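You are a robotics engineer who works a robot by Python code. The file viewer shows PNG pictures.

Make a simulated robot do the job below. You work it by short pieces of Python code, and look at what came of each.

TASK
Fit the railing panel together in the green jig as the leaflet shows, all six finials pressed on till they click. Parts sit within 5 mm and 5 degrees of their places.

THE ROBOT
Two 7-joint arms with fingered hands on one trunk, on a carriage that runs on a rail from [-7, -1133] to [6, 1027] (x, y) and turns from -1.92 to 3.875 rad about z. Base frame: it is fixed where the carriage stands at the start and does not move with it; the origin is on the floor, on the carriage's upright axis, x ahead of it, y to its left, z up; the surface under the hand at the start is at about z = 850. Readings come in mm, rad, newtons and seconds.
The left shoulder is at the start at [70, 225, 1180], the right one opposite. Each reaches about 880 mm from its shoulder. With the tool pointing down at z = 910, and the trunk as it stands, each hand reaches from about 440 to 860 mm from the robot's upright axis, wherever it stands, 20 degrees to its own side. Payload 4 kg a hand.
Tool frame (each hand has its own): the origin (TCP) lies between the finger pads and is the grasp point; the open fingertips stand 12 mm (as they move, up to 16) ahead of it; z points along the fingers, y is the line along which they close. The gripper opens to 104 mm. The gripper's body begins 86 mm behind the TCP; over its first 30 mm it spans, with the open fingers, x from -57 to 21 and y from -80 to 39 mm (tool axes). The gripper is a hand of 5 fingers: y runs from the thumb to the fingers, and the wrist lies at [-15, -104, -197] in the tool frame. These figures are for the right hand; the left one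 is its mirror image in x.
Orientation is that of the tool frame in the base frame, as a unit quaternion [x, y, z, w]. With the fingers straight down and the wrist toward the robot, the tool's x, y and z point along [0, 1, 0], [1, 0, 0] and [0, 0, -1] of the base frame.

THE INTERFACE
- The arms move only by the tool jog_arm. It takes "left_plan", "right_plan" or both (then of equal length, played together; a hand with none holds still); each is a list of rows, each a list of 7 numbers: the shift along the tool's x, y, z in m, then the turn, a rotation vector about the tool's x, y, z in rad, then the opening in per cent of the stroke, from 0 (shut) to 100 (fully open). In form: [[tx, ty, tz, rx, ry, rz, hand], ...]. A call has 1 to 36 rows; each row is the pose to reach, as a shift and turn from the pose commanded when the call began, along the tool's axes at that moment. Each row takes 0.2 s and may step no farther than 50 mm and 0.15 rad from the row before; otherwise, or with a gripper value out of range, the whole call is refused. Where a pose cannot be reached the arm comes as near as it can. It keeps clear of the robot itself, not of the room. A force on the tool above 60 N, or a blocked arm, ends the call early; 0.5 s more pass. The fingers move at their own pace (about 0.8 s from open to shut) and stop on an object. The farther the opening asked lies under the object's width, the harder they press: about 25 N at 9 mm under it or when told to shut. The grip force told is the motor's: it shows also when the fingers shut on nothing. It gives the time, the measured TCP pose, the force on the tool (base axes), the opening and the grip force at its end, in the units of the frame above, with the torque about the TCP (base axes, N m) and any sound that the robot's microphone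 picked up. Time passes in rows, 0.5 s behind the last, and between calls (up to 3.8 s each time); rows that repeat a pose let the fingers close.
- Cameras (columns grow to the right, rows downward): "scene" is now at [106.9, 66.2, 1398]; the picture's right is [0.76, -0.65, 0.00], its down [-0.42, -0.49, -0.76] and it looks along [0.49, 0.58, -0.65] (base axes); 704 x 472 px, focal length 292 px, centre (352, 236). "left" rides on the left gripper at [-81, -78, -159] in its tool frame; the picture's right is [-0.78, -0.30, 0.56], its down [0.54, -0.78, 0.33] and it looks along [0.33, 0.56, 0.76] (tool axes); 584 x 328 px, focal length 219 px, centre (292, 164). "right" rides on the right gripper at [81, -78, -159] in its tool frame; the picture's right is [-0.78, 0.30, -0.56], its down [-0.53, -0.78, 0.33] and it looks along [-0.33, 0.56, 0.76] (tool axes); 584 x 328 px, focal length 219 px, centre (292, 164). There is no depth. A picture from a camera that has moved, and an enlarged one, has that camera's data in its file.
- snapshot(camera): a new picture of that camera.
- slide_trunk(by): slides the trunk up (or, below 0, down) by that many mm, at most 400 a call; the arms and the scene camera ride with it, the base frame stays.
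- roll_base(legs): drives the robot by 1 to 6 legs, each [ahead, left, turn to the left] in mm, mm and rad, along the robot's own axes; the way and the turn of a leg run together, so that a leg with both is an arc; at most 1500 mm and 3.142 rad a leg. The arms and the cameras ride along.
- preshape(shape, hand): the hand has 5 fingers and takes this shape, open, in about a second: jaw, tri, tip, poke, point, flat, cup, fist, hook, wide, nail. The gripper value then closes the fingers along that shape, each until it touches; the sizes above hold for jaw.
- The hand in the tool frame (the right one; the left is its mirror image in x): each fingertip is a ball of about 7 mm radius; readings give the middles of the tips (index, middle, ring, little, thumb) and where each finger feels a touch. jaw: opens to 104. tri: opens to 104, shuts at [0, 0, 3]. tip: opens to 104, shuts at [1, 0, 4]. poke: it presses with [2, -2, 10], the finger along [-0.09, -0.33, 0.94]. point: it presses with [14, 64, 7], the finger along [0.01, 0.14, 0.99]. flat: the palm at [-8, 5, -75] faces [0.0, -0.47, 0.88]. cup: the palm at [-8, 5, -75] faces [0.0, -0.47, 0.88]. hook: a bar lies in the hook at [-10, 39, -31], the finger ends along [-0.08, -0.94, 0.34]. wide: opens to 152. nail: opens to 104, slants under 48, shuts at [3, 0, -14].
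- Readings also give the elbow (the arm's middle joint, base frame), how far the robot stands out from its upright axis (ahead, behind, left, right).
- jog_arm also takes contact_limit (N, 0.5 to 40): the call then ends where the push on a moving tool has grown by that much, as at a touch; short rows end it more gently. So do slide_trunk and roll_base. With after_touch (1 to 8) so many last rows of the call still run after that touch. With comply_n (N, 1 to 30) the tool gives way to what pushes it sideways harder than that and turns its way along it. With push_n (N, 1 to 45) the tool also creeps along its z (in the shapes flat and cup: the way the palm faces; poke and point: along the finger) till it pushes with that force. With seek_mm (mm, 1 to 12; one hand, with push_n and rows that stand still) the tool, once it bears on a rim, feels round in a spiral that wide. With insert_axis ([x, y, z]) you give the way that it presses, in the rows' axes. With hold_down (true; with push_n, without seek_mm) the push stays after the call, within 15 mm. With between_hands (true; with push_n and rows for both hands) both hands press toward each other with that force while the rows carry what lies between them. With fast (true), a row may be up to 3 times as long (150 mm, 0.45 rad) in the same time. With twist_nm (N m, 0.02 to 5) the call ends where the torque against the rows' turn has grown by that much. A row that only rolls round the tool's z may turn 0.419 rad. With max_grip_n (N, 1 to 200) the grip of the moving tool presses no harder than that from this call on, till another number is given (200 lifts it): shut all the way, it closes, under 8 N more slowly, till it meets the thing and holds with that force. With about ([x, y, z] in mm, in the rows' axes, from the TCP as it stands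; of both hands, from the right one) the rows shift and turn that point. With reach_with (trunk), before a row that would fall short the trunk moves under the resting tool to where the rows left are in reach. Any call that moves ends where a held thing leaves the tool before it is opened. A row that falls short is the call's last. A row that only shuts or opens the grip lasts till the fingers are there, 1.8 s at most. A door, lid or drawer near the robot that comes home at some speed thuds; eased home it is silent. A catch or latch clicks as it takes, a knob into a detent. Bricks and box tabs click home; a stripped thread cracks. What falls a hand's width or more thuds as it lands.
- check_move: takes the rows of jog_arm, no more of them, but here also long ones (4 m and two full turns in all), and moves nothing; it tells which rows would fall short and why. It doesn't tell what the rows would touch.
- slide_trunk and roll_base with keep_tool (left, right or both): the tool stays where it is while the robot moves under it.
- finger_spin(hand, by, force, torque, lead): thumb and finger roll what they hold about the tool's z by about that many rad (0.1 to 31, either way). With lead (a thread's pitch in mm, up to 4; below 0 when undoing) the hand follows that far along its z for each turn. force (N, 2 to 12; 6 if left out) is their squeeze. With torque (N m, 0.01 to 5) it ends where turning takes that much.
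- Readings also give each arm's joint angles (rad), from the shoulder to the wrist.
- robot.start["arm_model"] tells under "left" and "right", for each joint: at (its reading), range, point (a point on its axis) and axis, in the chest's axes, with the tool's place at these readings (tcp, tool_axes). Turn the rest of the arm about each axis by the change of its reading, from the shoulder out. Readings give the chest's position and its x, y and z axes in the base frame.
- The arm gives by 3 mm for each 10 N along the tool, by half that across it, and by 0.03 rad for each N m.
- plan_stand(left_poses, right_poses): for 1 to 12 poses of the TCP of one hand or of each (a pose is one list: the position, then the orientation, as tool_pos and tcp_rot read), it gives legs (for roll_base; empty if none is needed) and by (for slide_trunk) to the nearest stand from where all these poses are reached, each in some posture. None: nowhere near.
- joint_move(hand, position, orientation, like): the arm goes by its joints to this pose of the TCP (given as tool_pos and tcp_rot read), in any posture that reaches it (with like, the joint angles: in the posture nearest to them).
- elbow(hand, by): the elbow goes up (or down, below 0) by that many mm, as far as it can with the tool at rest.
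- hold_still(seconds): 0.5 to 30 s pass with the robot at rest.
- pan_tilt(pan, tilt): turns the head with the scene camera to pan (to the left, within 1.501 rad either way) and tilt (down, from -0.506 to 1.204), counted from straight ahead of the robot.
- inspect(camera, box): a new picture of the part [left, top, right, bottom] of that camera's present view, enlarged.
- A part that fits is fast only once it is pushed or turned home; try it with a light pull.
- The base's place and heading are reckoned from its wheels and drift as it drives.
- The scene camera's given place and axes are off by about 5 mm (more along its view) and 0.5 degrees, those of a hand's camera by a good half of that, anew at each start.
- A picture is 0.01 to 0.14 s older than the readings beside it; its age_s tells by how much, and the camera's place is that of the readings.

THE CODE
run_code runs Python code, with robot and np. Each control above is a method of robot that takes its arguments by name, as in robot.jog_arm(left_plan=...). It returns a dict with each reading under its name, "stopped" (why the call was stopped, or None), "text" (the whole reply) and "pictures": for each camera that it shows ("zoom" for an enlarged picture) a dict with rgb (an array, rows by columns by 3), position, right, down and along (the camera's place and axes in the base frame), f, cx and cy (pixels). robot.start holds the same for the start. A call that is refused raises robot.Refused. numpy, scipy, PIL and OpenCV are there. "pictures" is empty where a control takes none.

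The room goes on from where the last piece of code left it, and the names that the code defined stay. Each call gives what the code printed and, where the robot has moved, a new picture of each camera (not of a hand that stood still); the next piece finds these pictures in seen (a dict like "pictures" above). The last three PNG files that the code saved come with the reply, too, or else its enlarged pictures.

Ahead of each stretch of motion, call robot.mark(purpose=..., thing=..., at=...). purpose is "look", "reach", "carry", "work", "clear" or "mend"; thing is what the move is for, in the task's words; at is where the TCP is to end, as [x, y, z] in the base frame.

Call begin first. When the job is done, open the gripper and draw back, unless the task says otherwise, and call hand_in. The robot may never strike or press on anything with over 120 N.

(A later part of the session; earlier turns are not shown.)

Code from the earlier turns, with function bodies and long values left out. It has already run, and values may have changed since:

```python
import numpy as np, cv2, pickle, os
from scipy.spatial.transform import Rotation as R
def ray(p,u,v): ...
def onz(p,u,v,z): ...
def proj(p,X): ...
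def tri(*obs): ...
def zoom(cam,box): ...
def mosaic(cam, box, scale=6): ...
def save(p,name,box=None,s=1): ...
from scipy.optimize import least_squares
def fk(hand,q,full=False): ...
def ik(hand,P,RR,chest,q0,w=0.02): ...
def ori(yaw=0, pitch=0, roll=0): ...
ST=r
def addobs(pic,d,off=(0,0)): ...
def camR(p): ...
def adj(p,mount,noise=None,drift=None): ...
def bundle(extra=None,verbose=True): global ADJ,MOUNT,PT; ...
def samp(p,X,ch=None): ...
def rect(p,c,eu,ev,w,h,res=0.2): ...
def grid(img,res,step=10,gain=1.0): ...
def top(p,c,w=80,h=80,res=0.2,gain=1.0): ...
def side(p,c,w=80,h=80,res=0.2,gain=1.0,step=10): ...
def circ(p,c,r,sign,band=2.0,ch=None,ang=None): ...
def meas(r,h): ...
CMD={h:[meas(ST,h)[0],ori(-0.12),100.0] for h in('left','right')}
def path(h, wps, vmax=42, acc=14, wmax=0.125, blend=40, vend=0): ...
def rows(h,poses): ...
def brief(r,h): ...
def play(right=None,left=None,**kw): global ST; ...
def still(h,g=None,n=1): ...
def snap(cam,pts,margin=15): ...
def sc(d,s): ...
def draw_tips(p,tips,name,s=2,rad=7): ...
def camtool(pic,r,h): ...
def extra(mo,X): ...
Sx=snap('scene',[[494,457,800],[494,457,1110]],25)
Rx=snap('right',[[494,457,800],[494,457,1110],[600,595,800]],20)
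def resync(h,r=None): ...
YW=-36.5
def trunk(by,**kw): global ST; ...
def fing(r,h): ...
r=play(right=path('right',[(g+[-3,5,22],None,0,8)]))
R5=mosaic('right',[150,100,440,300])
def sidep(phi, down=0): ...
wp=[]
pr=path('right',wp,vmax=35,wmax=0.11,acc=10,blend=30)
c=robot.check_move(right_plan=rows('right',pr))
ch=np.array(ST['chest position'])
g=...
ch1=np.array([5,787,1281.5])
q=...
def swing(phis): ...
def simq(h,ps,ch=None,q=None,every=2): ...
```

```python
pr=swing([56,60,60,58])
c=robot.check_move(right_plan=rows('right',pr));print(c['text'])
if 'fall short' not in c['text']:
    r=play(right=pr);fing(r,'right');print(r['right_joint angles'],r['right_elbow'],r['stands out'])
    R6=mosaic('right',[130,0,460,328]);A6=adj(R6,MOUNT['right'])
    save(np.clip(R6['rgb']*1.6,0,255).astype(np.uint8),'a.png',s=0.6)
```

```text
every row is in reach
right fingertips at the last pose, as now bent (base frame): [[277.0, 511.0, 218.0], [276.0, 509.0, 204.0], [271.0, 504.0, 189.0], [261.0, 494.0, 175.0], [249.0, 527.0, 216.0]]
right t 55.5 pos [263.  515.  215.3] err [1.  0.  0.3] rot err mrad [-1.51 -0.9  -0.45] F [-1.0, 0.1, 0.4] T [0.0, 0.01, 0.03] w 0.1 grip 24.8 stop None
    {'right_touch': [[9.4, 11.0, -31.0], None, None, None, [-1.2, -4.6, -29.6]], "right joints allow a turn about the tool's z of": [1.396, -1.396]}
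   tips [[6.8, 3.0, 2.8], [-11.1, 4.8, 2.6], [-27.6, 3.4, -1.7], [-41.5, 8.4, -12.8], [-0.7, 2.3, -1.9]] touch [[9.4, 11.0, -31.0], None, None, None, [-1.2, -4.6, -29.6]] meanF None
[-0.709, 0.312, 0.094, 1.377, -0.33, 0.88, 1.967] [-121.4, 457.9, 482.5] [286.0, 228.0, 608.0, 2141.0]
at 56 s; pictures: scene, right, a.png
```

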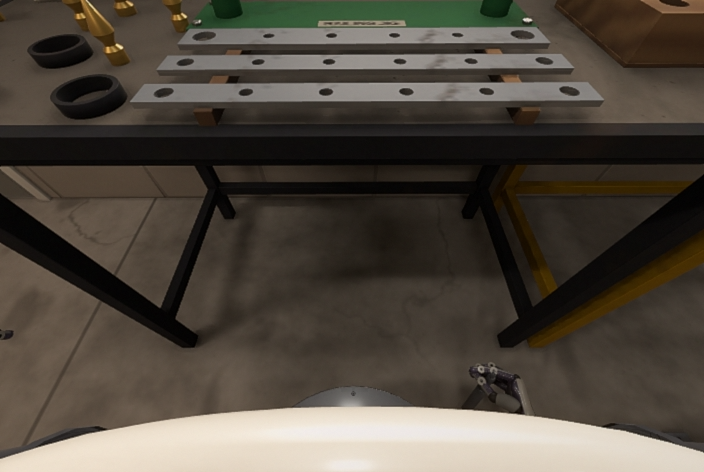

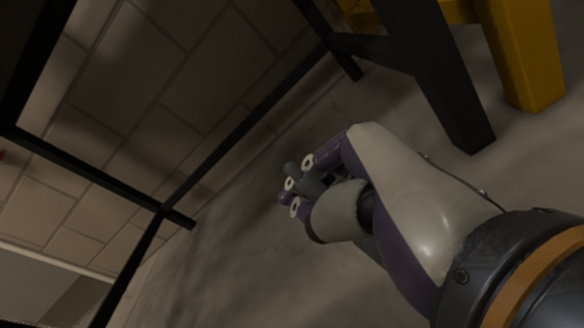

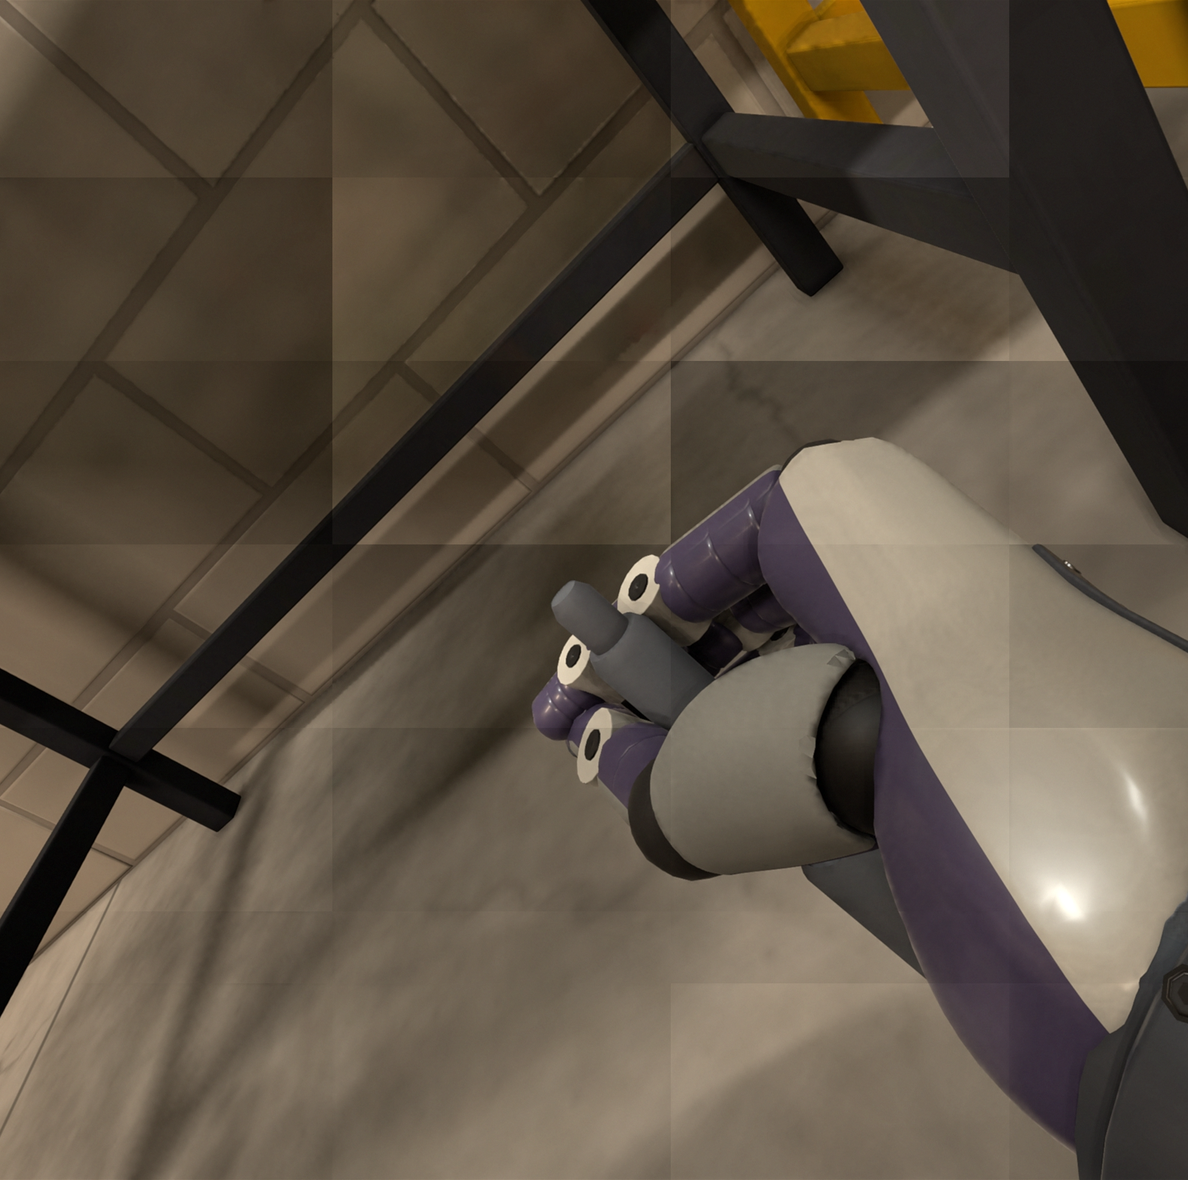

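```python
S6=mosaic('scene',[440,345,557,420]);AS6=adj(S6,MOUNT['scene'])
save(np.clip(S6['rgb']*1.8,0,255).astype(np.uint8),'a.png',s=2)
save(np.clip(R6['rgb']*2.0,0,255).astype(np.uint8),'b.png',box=[800,850,1750,1750],s=1.3)
```

```text
at 56 s; pictures: a.png, b.png
```

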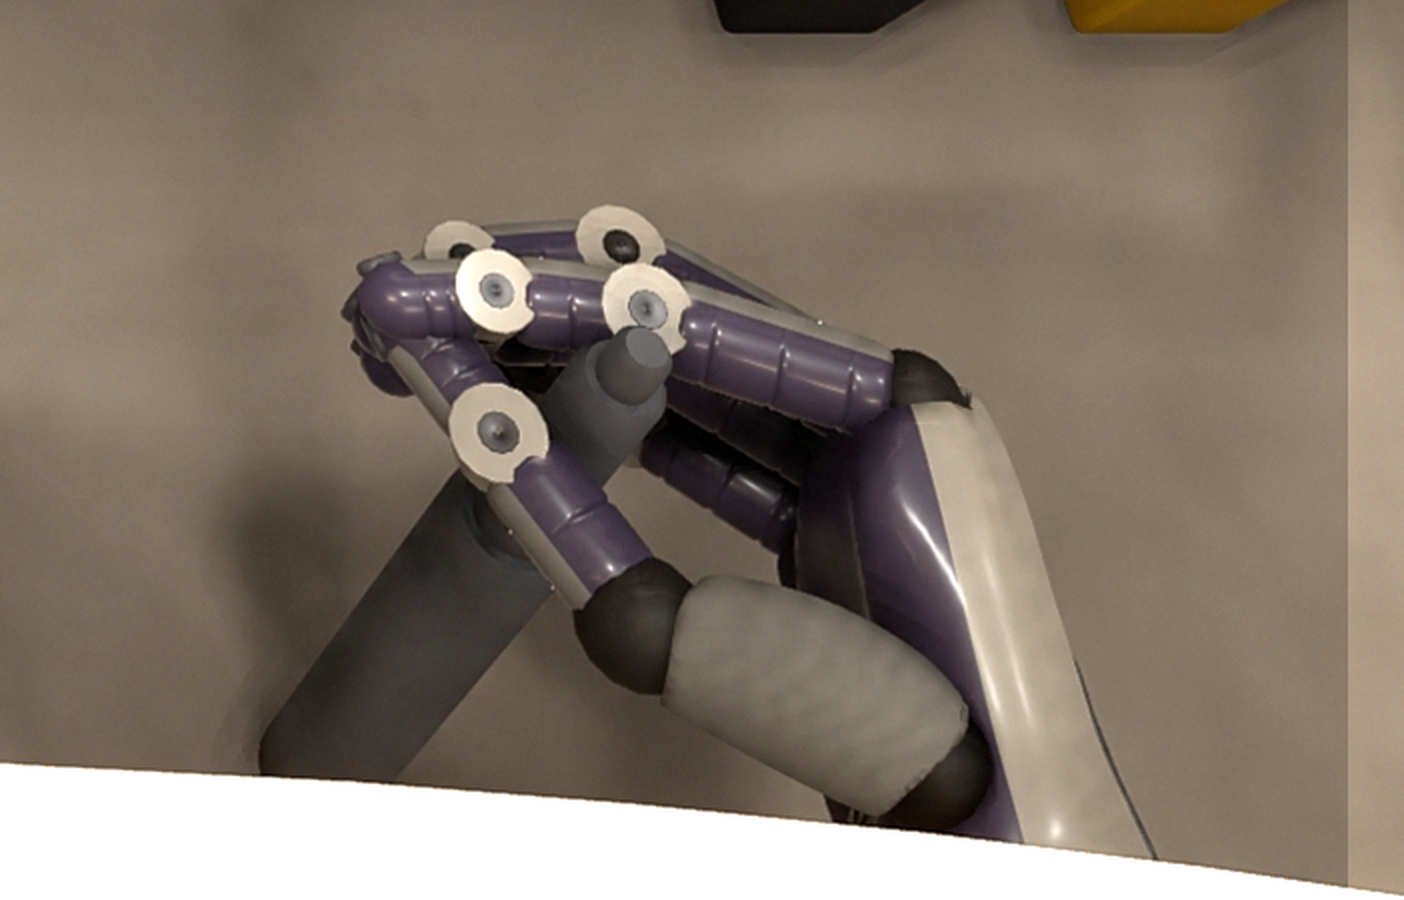

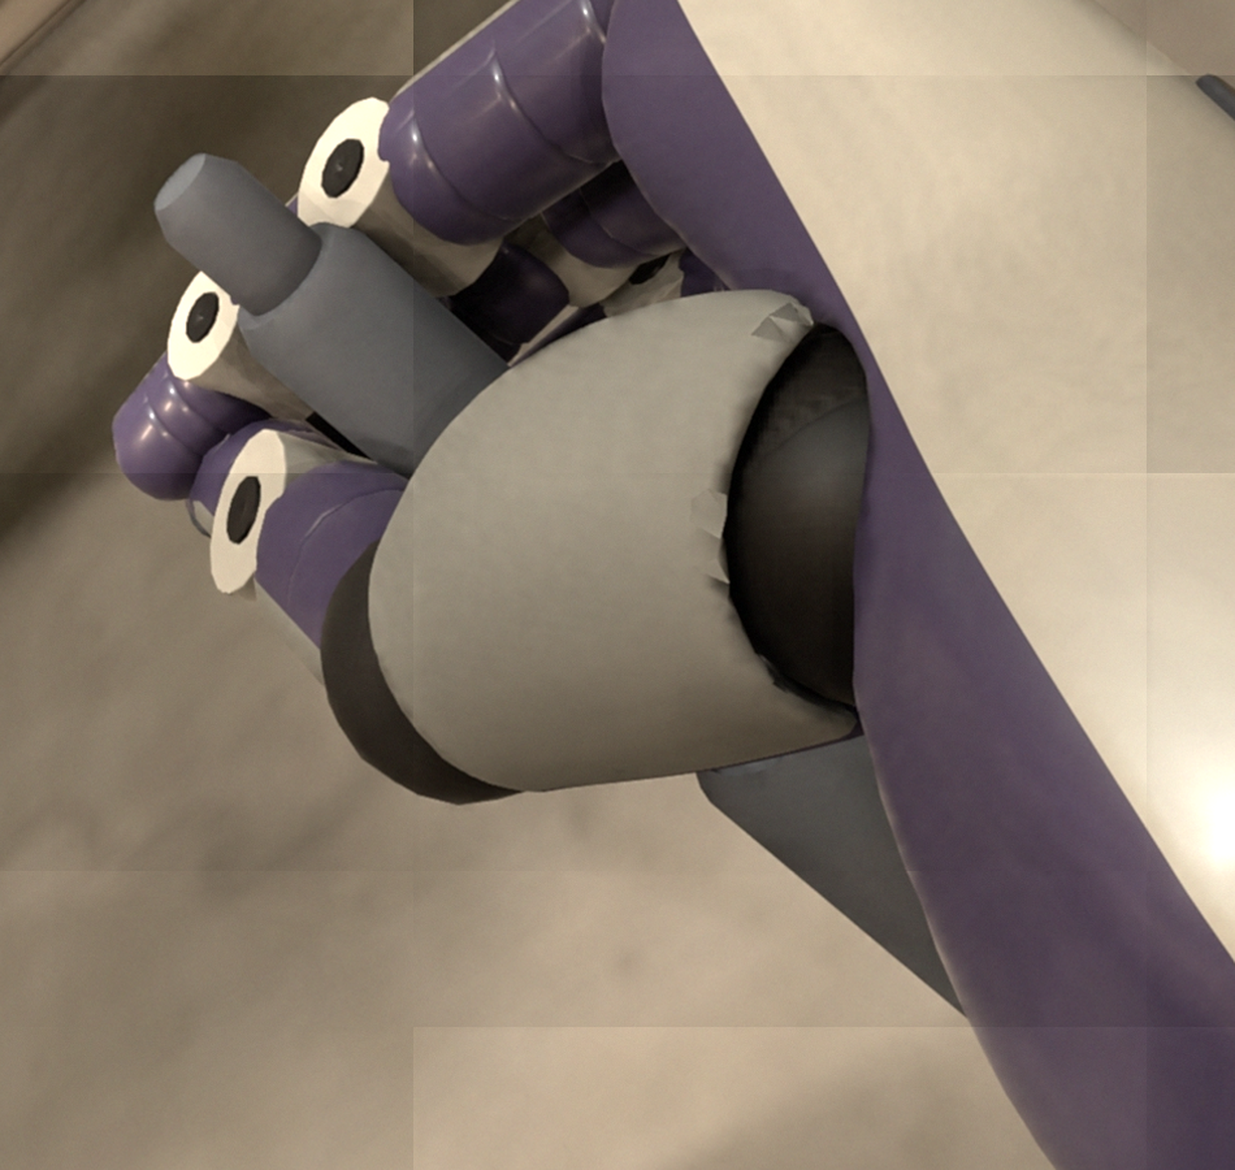

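```python
T,e=tri((AS6,648/2,348/2),(A6,180/1.3+800,180/1.3+850));print(T,e)
def plane(p,a,b):
    n=np.cross(ray(p,*a)[1],ray(p,*b)[1]);return n/np.linalg.norm(n)
def fitrod(sil,T0,B0,pts=()):
    # sil: (pic, u, v, radius) silhouette points; pts: (pic,u,v,distance from tip) points on the axis
    def f(x):
        T=x[:3];d=np.array([x[3],x[4],-1.]);d/=np.linalg.norm(d);e=[]
        for p,u,v,rad in sil:
            o,w=ray(p,u,v);n=np.cross(w,d);n/=np.linalg.norm(n);e.append(abs((T-o)@n)-rad)
        for p,u,v,s in pts:
            o,w=ray(p,u,v);X=T+d*s-o;e+=list(X-w*(X@w))
        return np.array(e)
    d0=(np.array(B0)-T0);d0=d0/-d0[2]
    s=least_squares(f,np.r_[T0,d0[:2]]);d=np.array([s.x[3],s.x[4],-1.]);return s.x[:3],d/np.linalg.norm(d),s.fun
h=lambda u,v:(u/1.3+800,v/1.3+850)
sil=[(AS6,u/2,v/2,12.5) for u,v in[(440,495),(275,712),(545,600),(402,775)]]+[(A6,*h(u,v),12.5) for u,v in[(720,808),(960,1010)]]+[(A6,*h(u,v),8) for u,v in[(385,250),(500,358),(270,372),(390,464)]]
T,d,e=fitrod(sil,T,onz(AS6,165,382,0),[(AS6,324,174,0),(A6,*h(180,180),0)]);print(T,d,e,'foot',T+d*251,onz(AS6,165,382,0))
p,M=meas(ST,'right');print('tool: tip',M.T@(T-p),'dir',M.T@d)
```

```text
[253.26 485.92 254.05] [0.0, 0.0]
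[253.2  485.89 254.08] [-0.17 -0.04 -0.99] [-0.43  0.4  -0.3   0.4  -0.06  0.03 -0.1  -0.4   0.15 -0.61 -0.06 -0.03  0.    0.01 -0.02  0.01] foot [211.24 476.77   6.78] [212.28 471.81   0.  ]
tool: tip [ 33.59   7.19 -35.6 ] dir [-0.99 -0.12  0.04]
at 56 s; pictures: none, as the robot has not moved
```

```python
FOOT=T+d*255;print(FOOT)
Mn=sidep(58,0);cage=np.array([0,-1,-43.])
tgt=np.r_[FOOT[:2],212]-Mn@cage;print(tgt,CMD['right'][0])
pr=path('right',[(tgt,Mn,0)],vmax=5,acc=3,wmax=0.03)
c=robot.check_move(right_plan=rows('right',pr));print(len(pr),c['text'])
if 'fall short' not in c['text']:
    r=play(right=pr);fing(r,'right');print(r['right_joint angles'],r['right_elbow'])
```

```text
[210.57 476.62   2.84]
[234.21 512.56 212.  ] [262. 515. 215.]
7 every row is in reach
right fingertips at the last pose, as now bent (base frame): [[239.0, 513.0, 219.0], [240.0, 511.0, 201.0], [237.0, 508.0, 185.0], [236.0, 496.0, 170.0], [235.0, 509.0, 211.0]]
right t 56.7 pos [256.6 513.3 215.9] err [22.39  0.74  3.9 ] rot err mrad [-103.69   55.75   -2.63] F [-0.4, -0.9, 0.3] T [0.01, 0.0, -0.01] w 0.0 grip 24.6 stop stopped in row 4 (right hand): the held thing left the tool; the commanded pose is now the measured one
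    {"right joints allow a turn about the tool's z of": [1.396, -1.222], 'stopped in row 4 (right hand)': 'the held thing left the tool; the commanded pose is now the measured one'}
   tips [[5.9, 4.4, 4.4], [-10.4, 5.1, 3.1], [-24.8, 4.3, -1.6], [-41.5, 8.4, -12.8], [-2.1, 1.7, -1.7]] touch None meanF None
[-0.696, 0.307, 0.093, 1.332, -0.311, 0.948, 1.962] [-120.0, 460.3, 479.9]
at 57 s; pictures: scene, right
```

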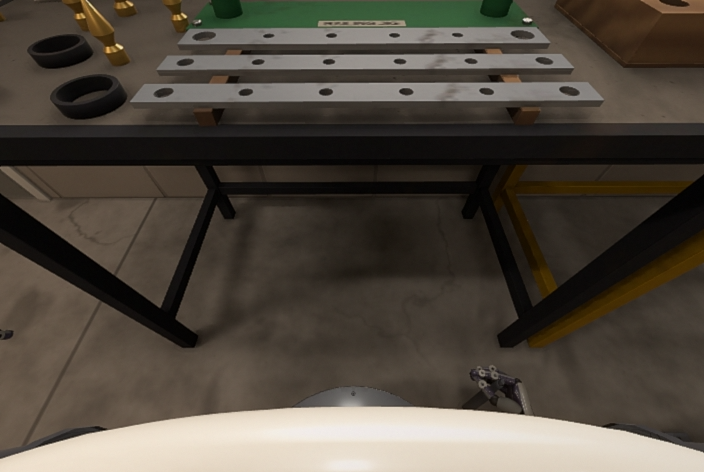

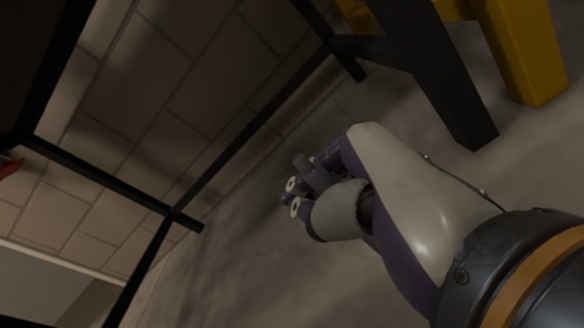

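```python
resync('right')
def both(sbox,rbox,gain=1.8,ss=2,rs=1):
    global Sx,ASx,Rx,ARx
    Sx=mosaic('scene',sbox);ASx=adj(Sx,MOUNT['scene']);Rx=mosaic('right',rbox);ARx=adj(Rx,MOUNT['right'])
    save(np.clip(Sx['rgb']*gain,0,255).astype(np.uint8),'a.png',s=ss);save(np.clip(Rx['rgb']*gain,0,255).astype(np.uint8),'b.png',s=rs)
both([440,345,557,420],[250,120,430,300])
```

```text
at 57 s; pictures: a.png, b.png
```

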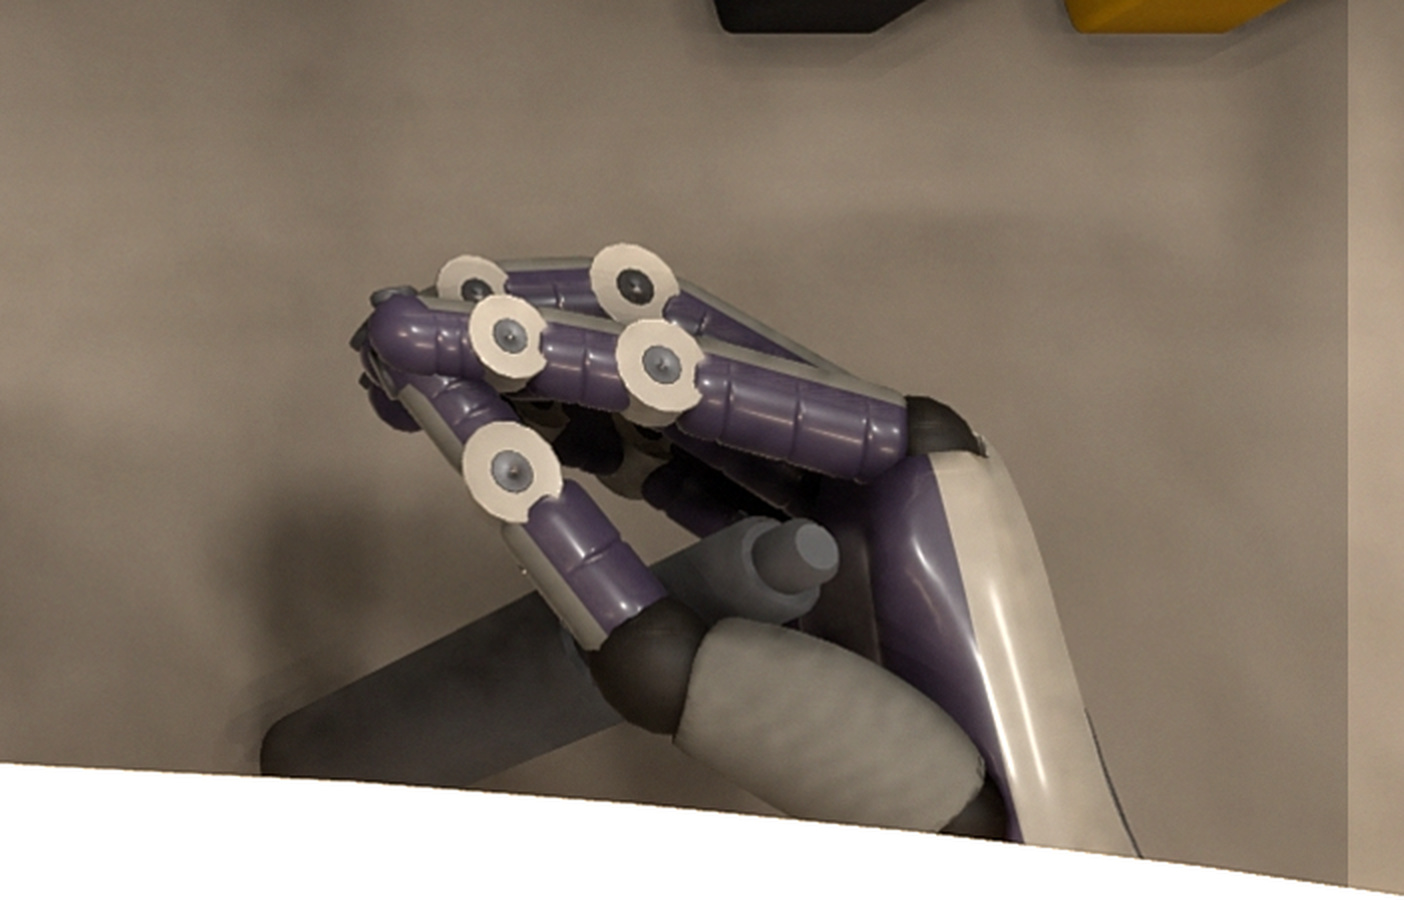

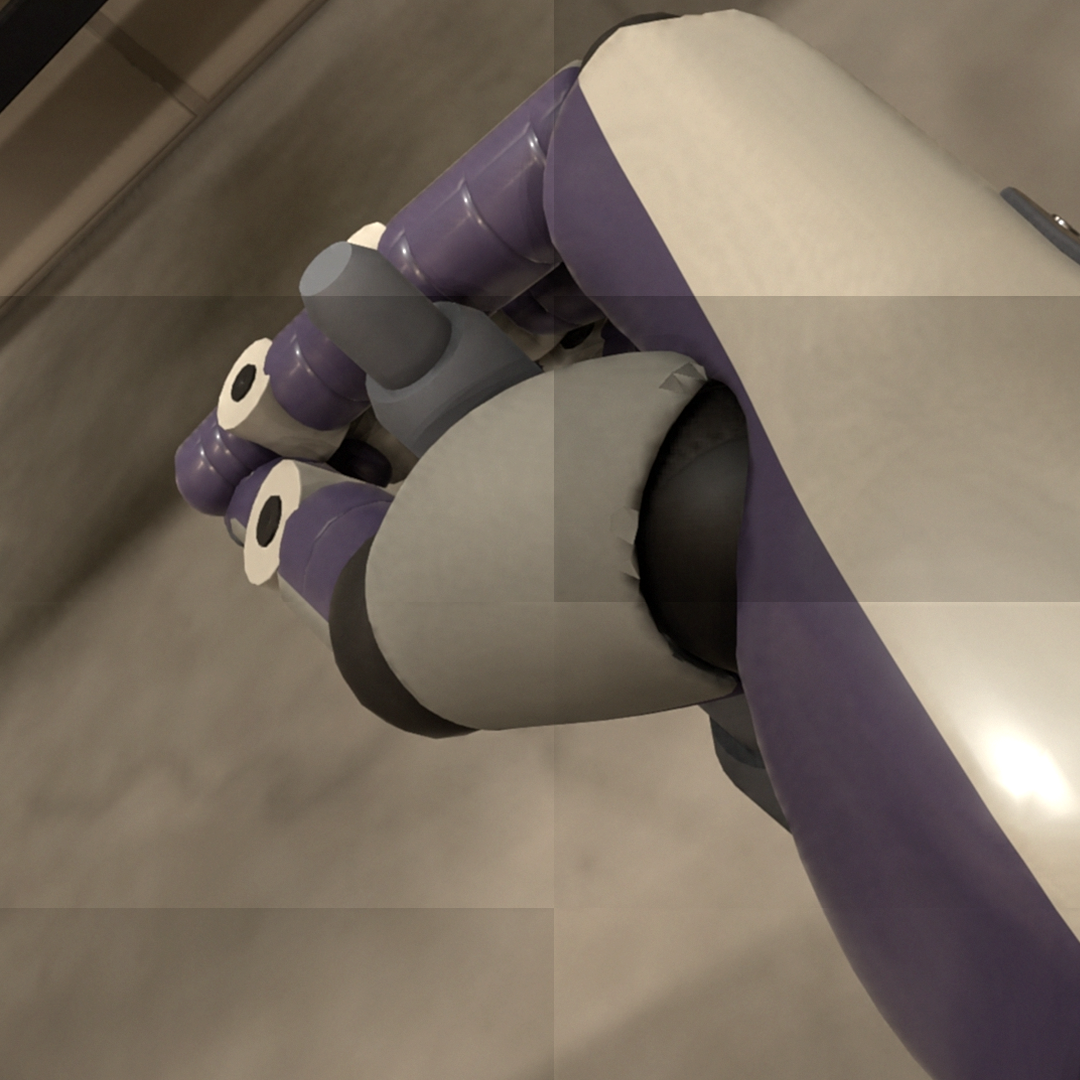

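```python
T,e=tri((ASx,816/2,547/2),(ARx,327,268));print(T,e)
sil=[(ASx,u/2,v/2,12.5) for u,v in[(530,592),(290,714),(610,727),(465,785)]]+[(ARx,u,v,12.5) for u,v in[(730,778),(785,825)]]+[(ARx,u,v,8) for u,v in[(500,330),(530,357),(385,420),(415,450)]]
T,d,e=fitrod(sil,T,FOOT,[(ASx,408,273.5,0),(ARx,327,268,0)]);print(T,d,e,'foot',T+d*255)
p,M=meas(ST,'right');print('tool: tip',M.T@(T-p),'dir',M.T@d, 'at 216',M.T@(T+d*38-p))
print(robot.snapshot(camera='right')['text'])
```

```text
[221.28 467.29 257.13] [0.3, 0.3]
[221.41 467.19 257.02] [-0.04  0.03 -1.  ] [-0.02 -0.09  0.05 -0.15  0.02  0.03 -0.35 -0.18 -0.53 -0.25  0.25 -0.25  0.15 -0.11  0.07 -0.16] foot [210.29 475.56   2.4 ]
tool: tip [ 34.11  -4.96 -62.19] dir [-0.99 -0.06  0.12] at 216 [ -3.54  -7.32 -57.57]
taken
at 57 s; pictures: none, as the robot has not moved
```

```python
r=robot.hold_still(seconds=1.5);ST=r;brief(r,'right');fing(r,'right')
both([440,345,557,420],[250,120,430,300])
```

```text
right t 58.9 pos [256.6 513.2 215.9] err [ 0.  -0.1  0. ] rot err mrad [ 0.64 -1.17  0.73] F [-0.5, -0.4, 0.4] T [0.02, 0.0, 0.01] w 0.0 grip 24.7 stop None
    {'right_mean force': [0.04, -0.02, 0.04]}
   tips [[5.9, 4.4, 4.4], [-10.4, 5.1, 3.1], [-24.8, 4.3, -1.6], [-41.5, 8.4, -12.8], [-2.1, 1.7, -1.7]] touch None meanF [0.04, -0.02, 0.04]
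at 59 s; pictures: scene, a.png, b.png
```

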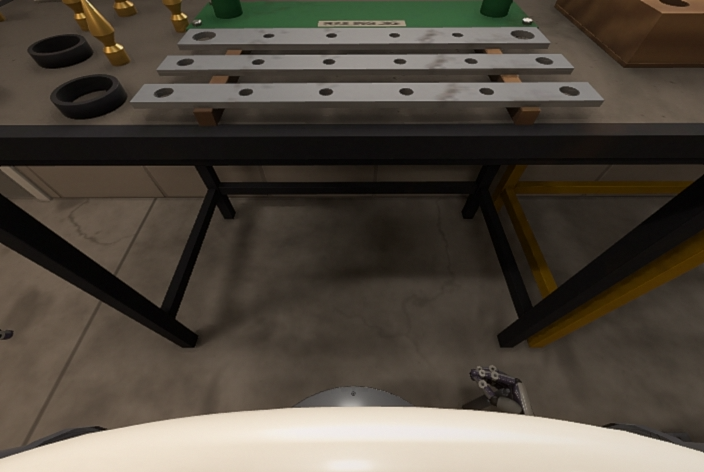

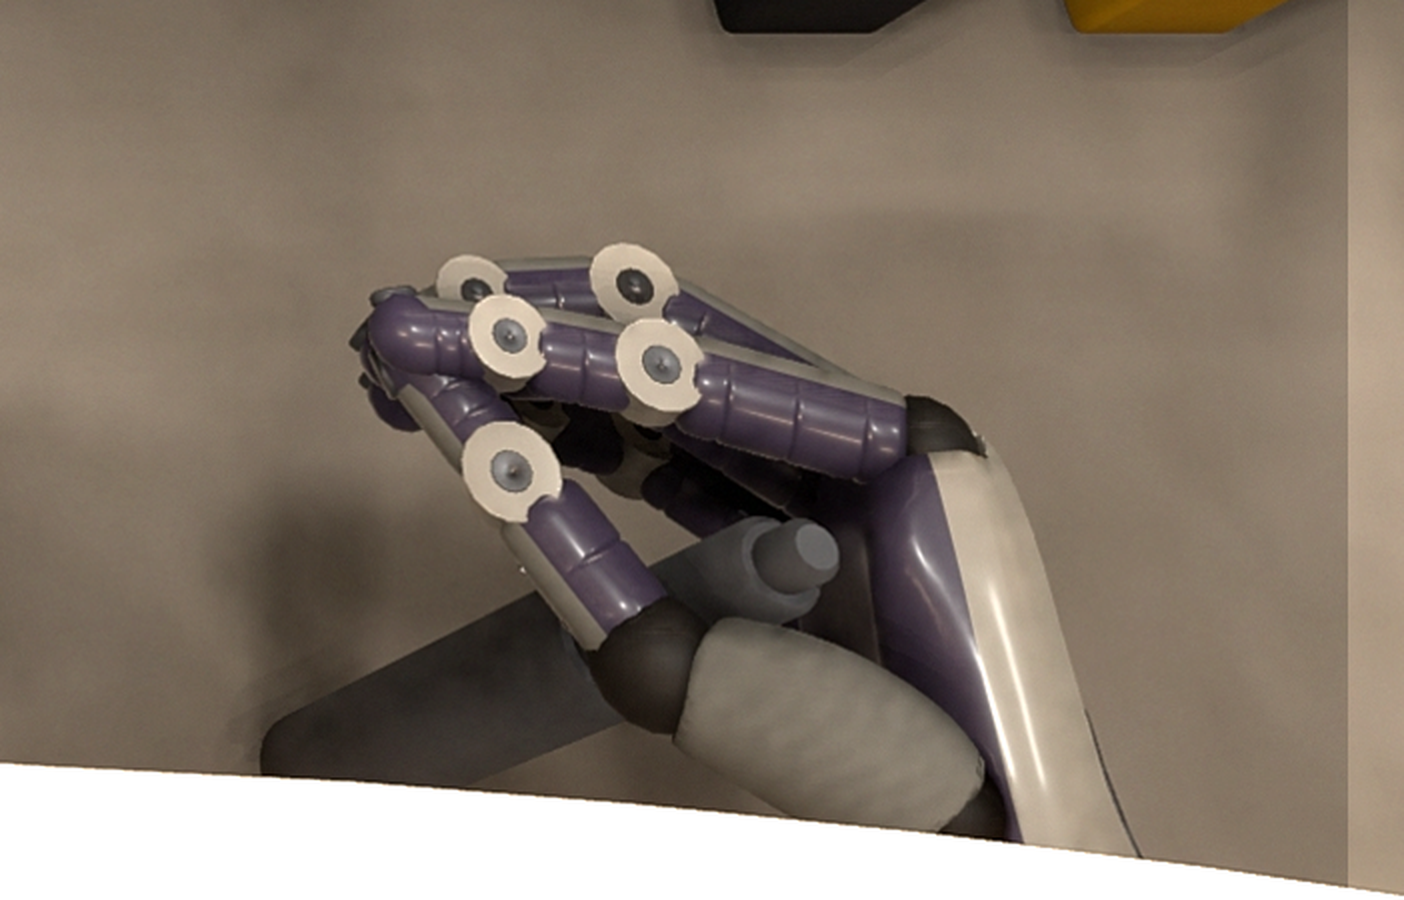

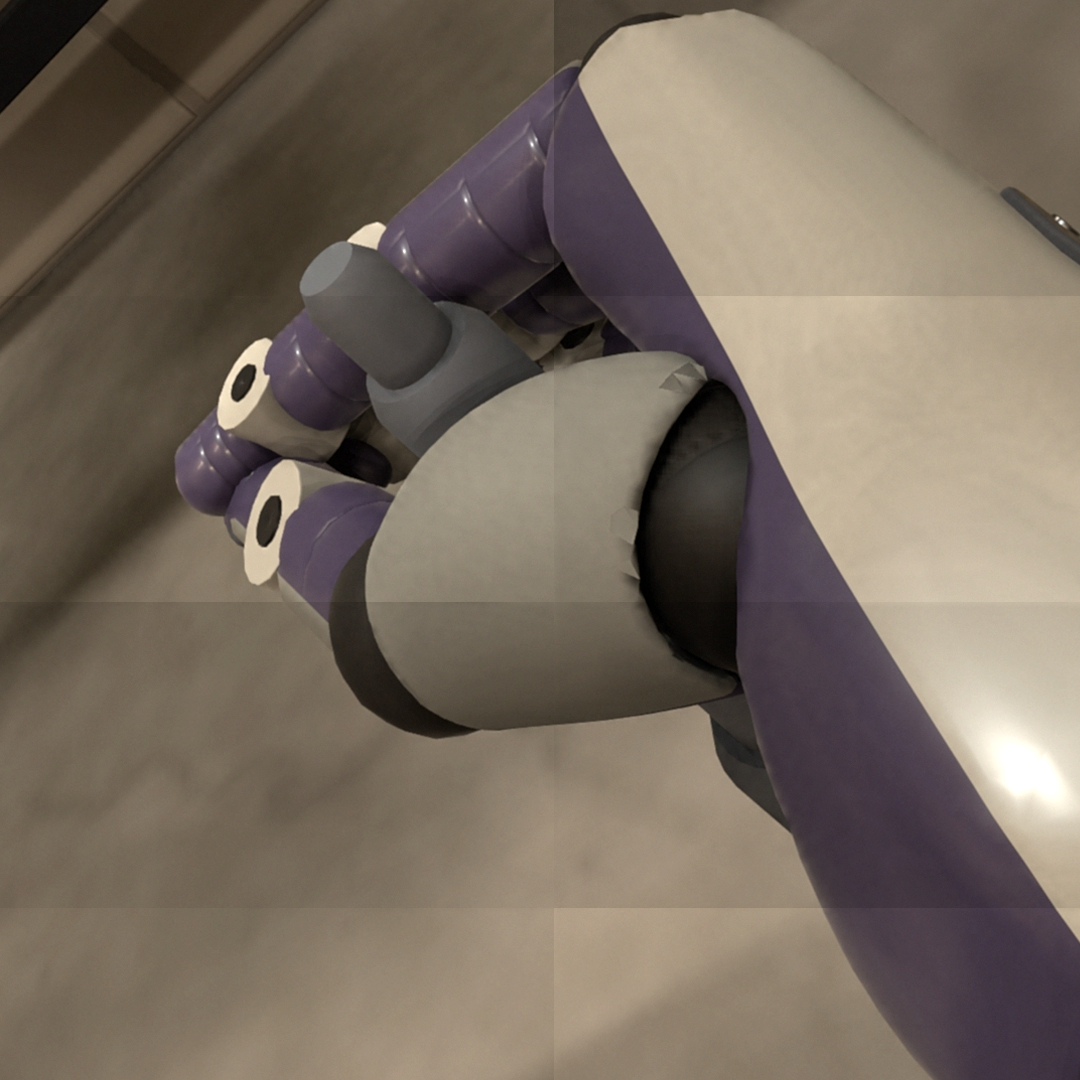

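```python
FOOT=T+d*255
tgt=np.r_[FOOT[:2],212]-Mn@np.array([0,-2,-45.])
r=play(right=path('right',[(tgt,Mn,0)],vmax=4,acc=3,wmax=0.03));fing(r,'right')
if r['stopped']: resync('right')
both([440,345,557,420],[250,120,430,300])
```

```text
right t 60.6 pos [236.2 513.1 211.5] err [ 0.37  0.44 -0.5 ] rot err mrad [1.1  3.84 3.55] F [0.6, 0.2, 0.6] T [0.03, -0.03, 0.01] w 0.0 grip 24.8 stop None
    {"right joints allow a turn about the tool's z of": [1.396, -0.873]}
   tips [[5.9, 4.4, 4.4], [-10.4, 5.1, 3.1], [-24.8, 4.3, -1.6], [-41.5, 8.4, -12.8], [-2.1, 1.7, -1.7]] touch None meanF None
at 61 s; pictures: scene, right, a.png, b.png
```

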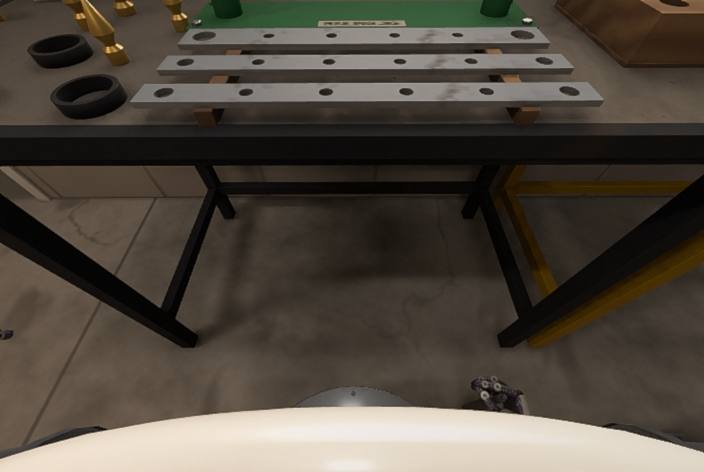

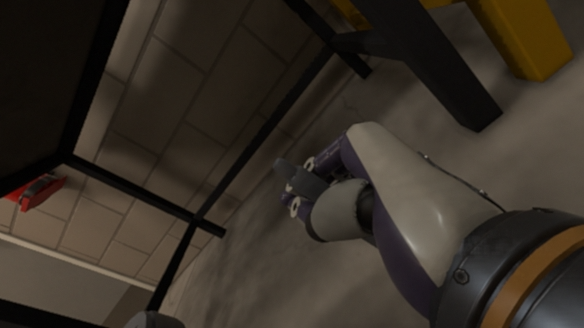

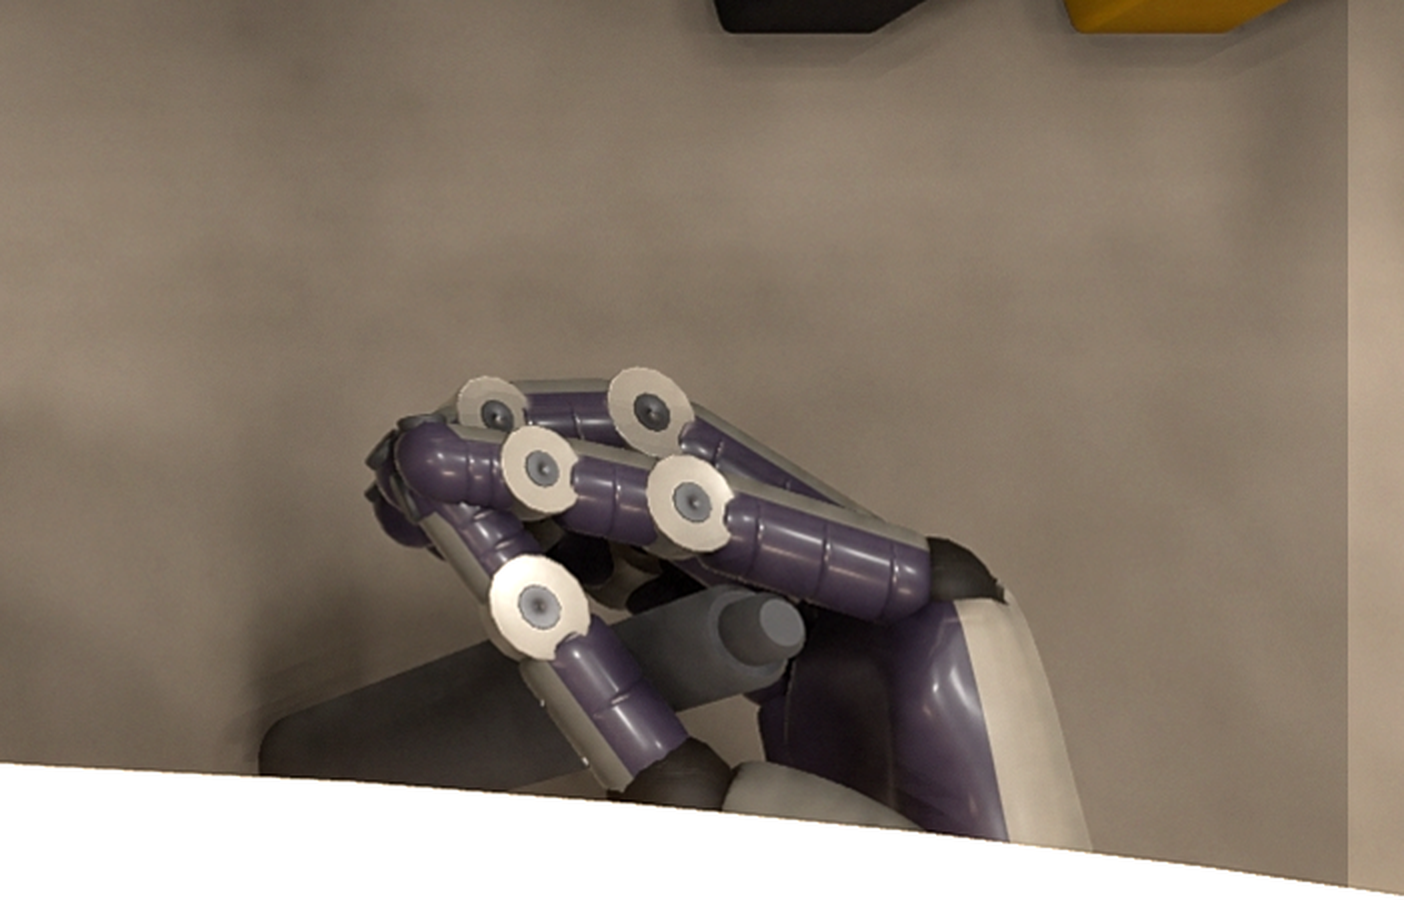

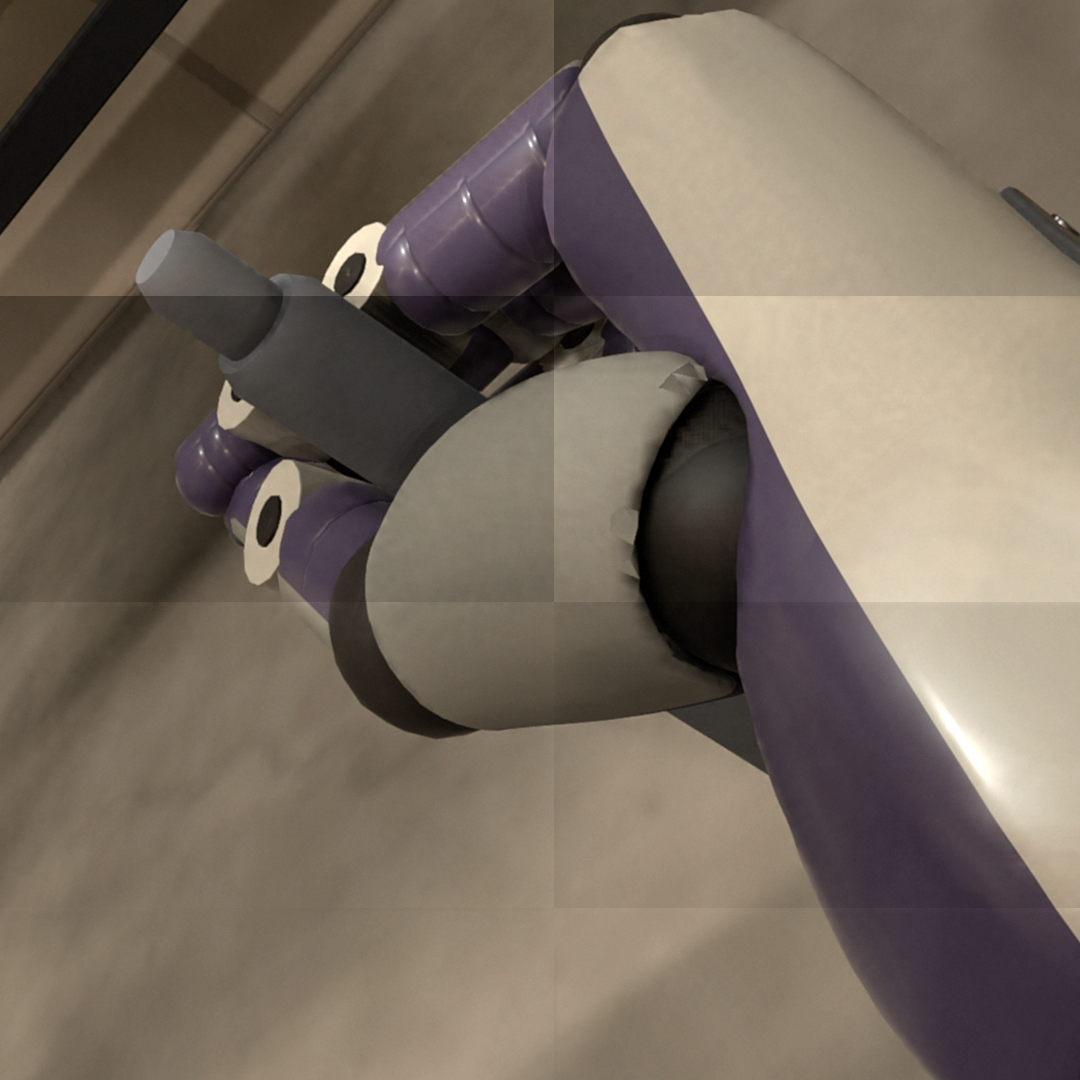

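```python
T,e=tri((ASx,781/2,622/2),(ARx,156,256));print(T,e)
sil=[(ASx,u/2,v/2,12.5) for u,v in[(485,642),(290,714),(575,772),(520,786)]]+[(ARx,u,v,12.5) for u,v in[(675,716),(762,770)]]+[(ARx,u,v,8) for u,v in[(350,304),(480,394),(250,403),(380,489)]]
T,d,e=fitrod(sil,T,FOOT,[(ASx,781/2,311,0),(ARx,156,256,0)]);print(T,d*1000,e,'foot',T+d*255)
p,M=meas(ST,'right');print('tool: tip',M.T@(T-p),'dir',M.T@d)
```

```text
[209.96 476.64 255.38] [0.2, 0.2]
[209.88 476.86 255.46] [   -0.31     2.07 -1000.  ] [-0.31 -0.02 -0.06 -0.25 -0.08 -0.11 -0.29 -0.27 -0.12  0.17 -0.18  0.34 -0.18  0.04  0.03  0.18] foot [209.8  477.39   0.46]
tool: tip [ 43.9   -3.45 -44.72] dir [-1.  0.  0.]
at 61 s; pictures: none, as the robot has not moved
```

```python
FOOT=np.array([209.9,477.0,0.])
Lr=mosaic('left',[430,180,584,328]);ALr=adj(Lr,MOUNT['left']);save(np.clip(Lr['rgb']*1.5,0,255).astype(np.uint8),'a.png')
save(top(ALr,[0,1150,0],500,500,0.6,1.5),'b.png');print(ALr['position'])
```

```text
[ 133.53 1245.83  642.73]
at 61 s; pictures: a.png, b.png
```

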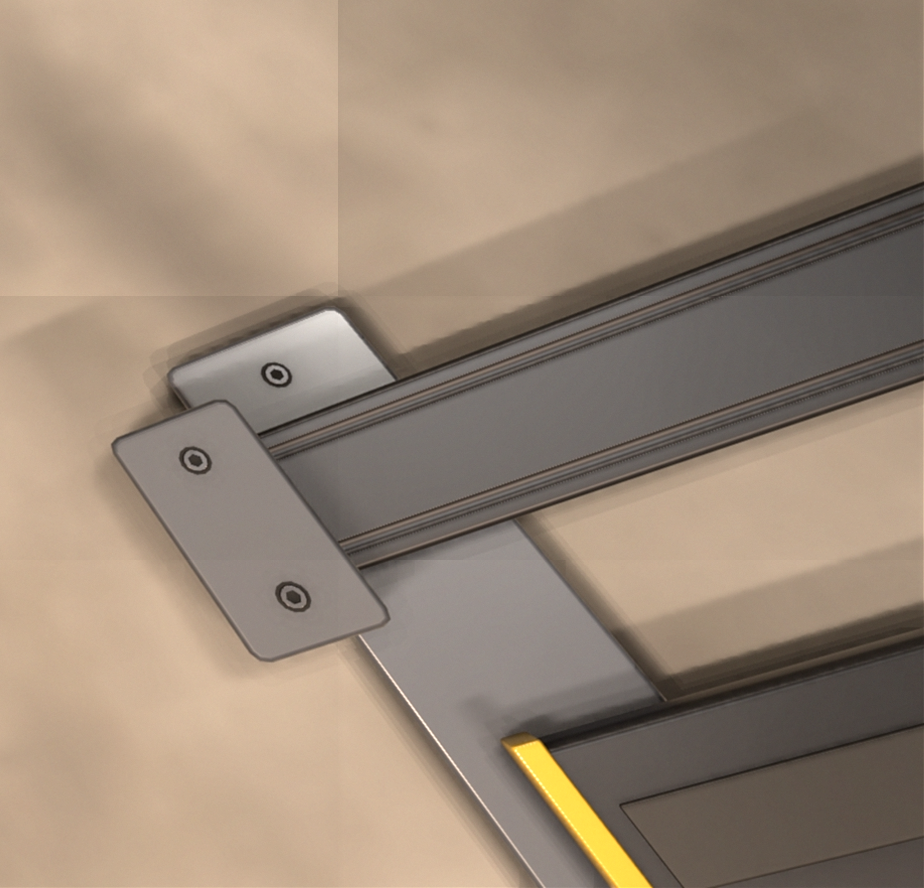

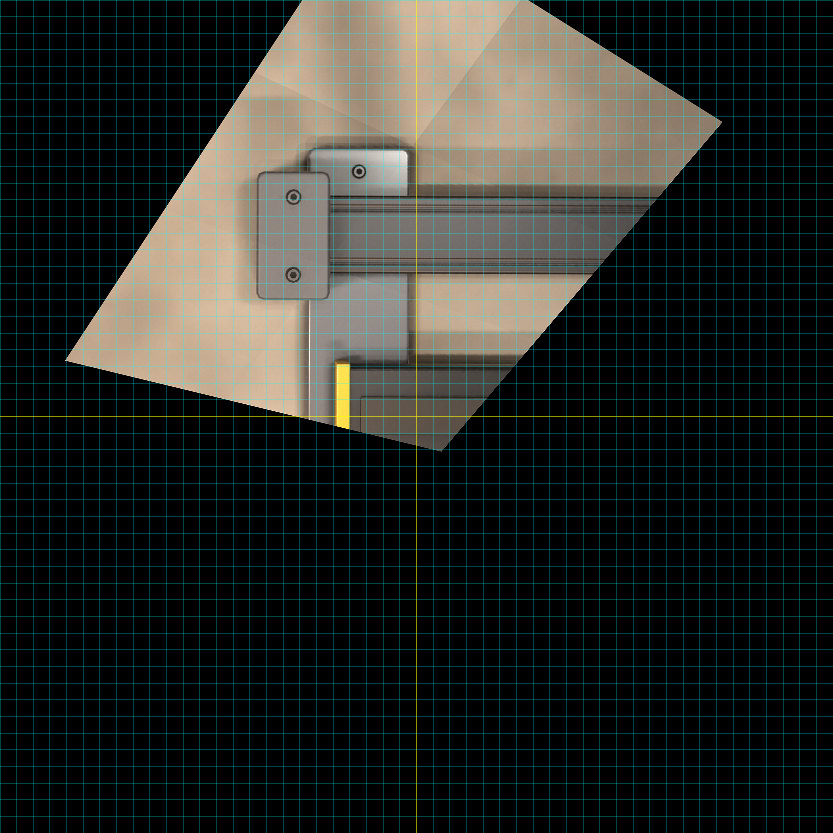

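```python
PIN=np.array([0,-1.5,2.5])
tgt=np.r_[FOOT[:2],212]-Mn@PIN
p0=CMD['right'][0]
pr=[(p0,Mn,30),(p0+(tgt-p0)*0.03,Mn,52)];sv=list(CMD['right']);CMD['right']=list(pr[-1]);pr+=path('right',[(tgt,Mn,52)],vmax=16,acc=7);CMD['right']=sv
c=robot.check_move(right_plan=rows('right',pr));print(len(pr),c['text'])
if 'fall short' not in c['text']:
    r=play(right=pr);fing(r,'right')
    if not r['stopped']: r=trunk(-80)
both([440,345,557,420],[130,80,400,300],rs=0.8)
```

```text
7 every row is in reach
right fingertips at the last pose, as now bent (base frame): [[215.0, 476.0, 217.0], [215.0, 474.0, 200.0], [211.0, 471.0, 185.0], [210.0, 459.0, 169.0], [210.0, 472.0, 209.0]]
right t 63.3 pos [207.8 473.6 211.9] err [-2.05 -0.49 -0.1 ] rot err mrad [6.18 3.43 4.79] F [-0.2, 0.0, -0.1] T [0.03, 0.01, 0.0] w 53.3 grip 0.1 stop None
    {"right joints allow a turn about the tool's z of": [1.396, -0.698]}
   tips [[5.3, 33.4, 4.4], [-10.7, 34.1, 3.8], [-27.0, 33.7, 0.5], [-43.7, 37.8, -13.2], [-0.3, -35.0, 2.8]] touch None meanF None
left t 64.8 pos [ 215.4 1330.4  401.6] err [0.4 0.4 1.6] rot err mrad [ 0.    0.   -2.83] F [-0.4, -0.7, 0.1] T [-0.01, 0.0, -0.03] w 103.6 grip 0.1 stop None
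right t 64.8 pos [208.1 474.8 131.7] err [-1.75  0.71 -0.3 ] rot err mrad [4.95 2.74 3.55] F [-0.3, -0.4, -0.7] T [0.02, -0.01, -0.02] w 53.3 grip 0.1 stop None
at 65 s; pictures: scene, right, left, a.png, b.png
```

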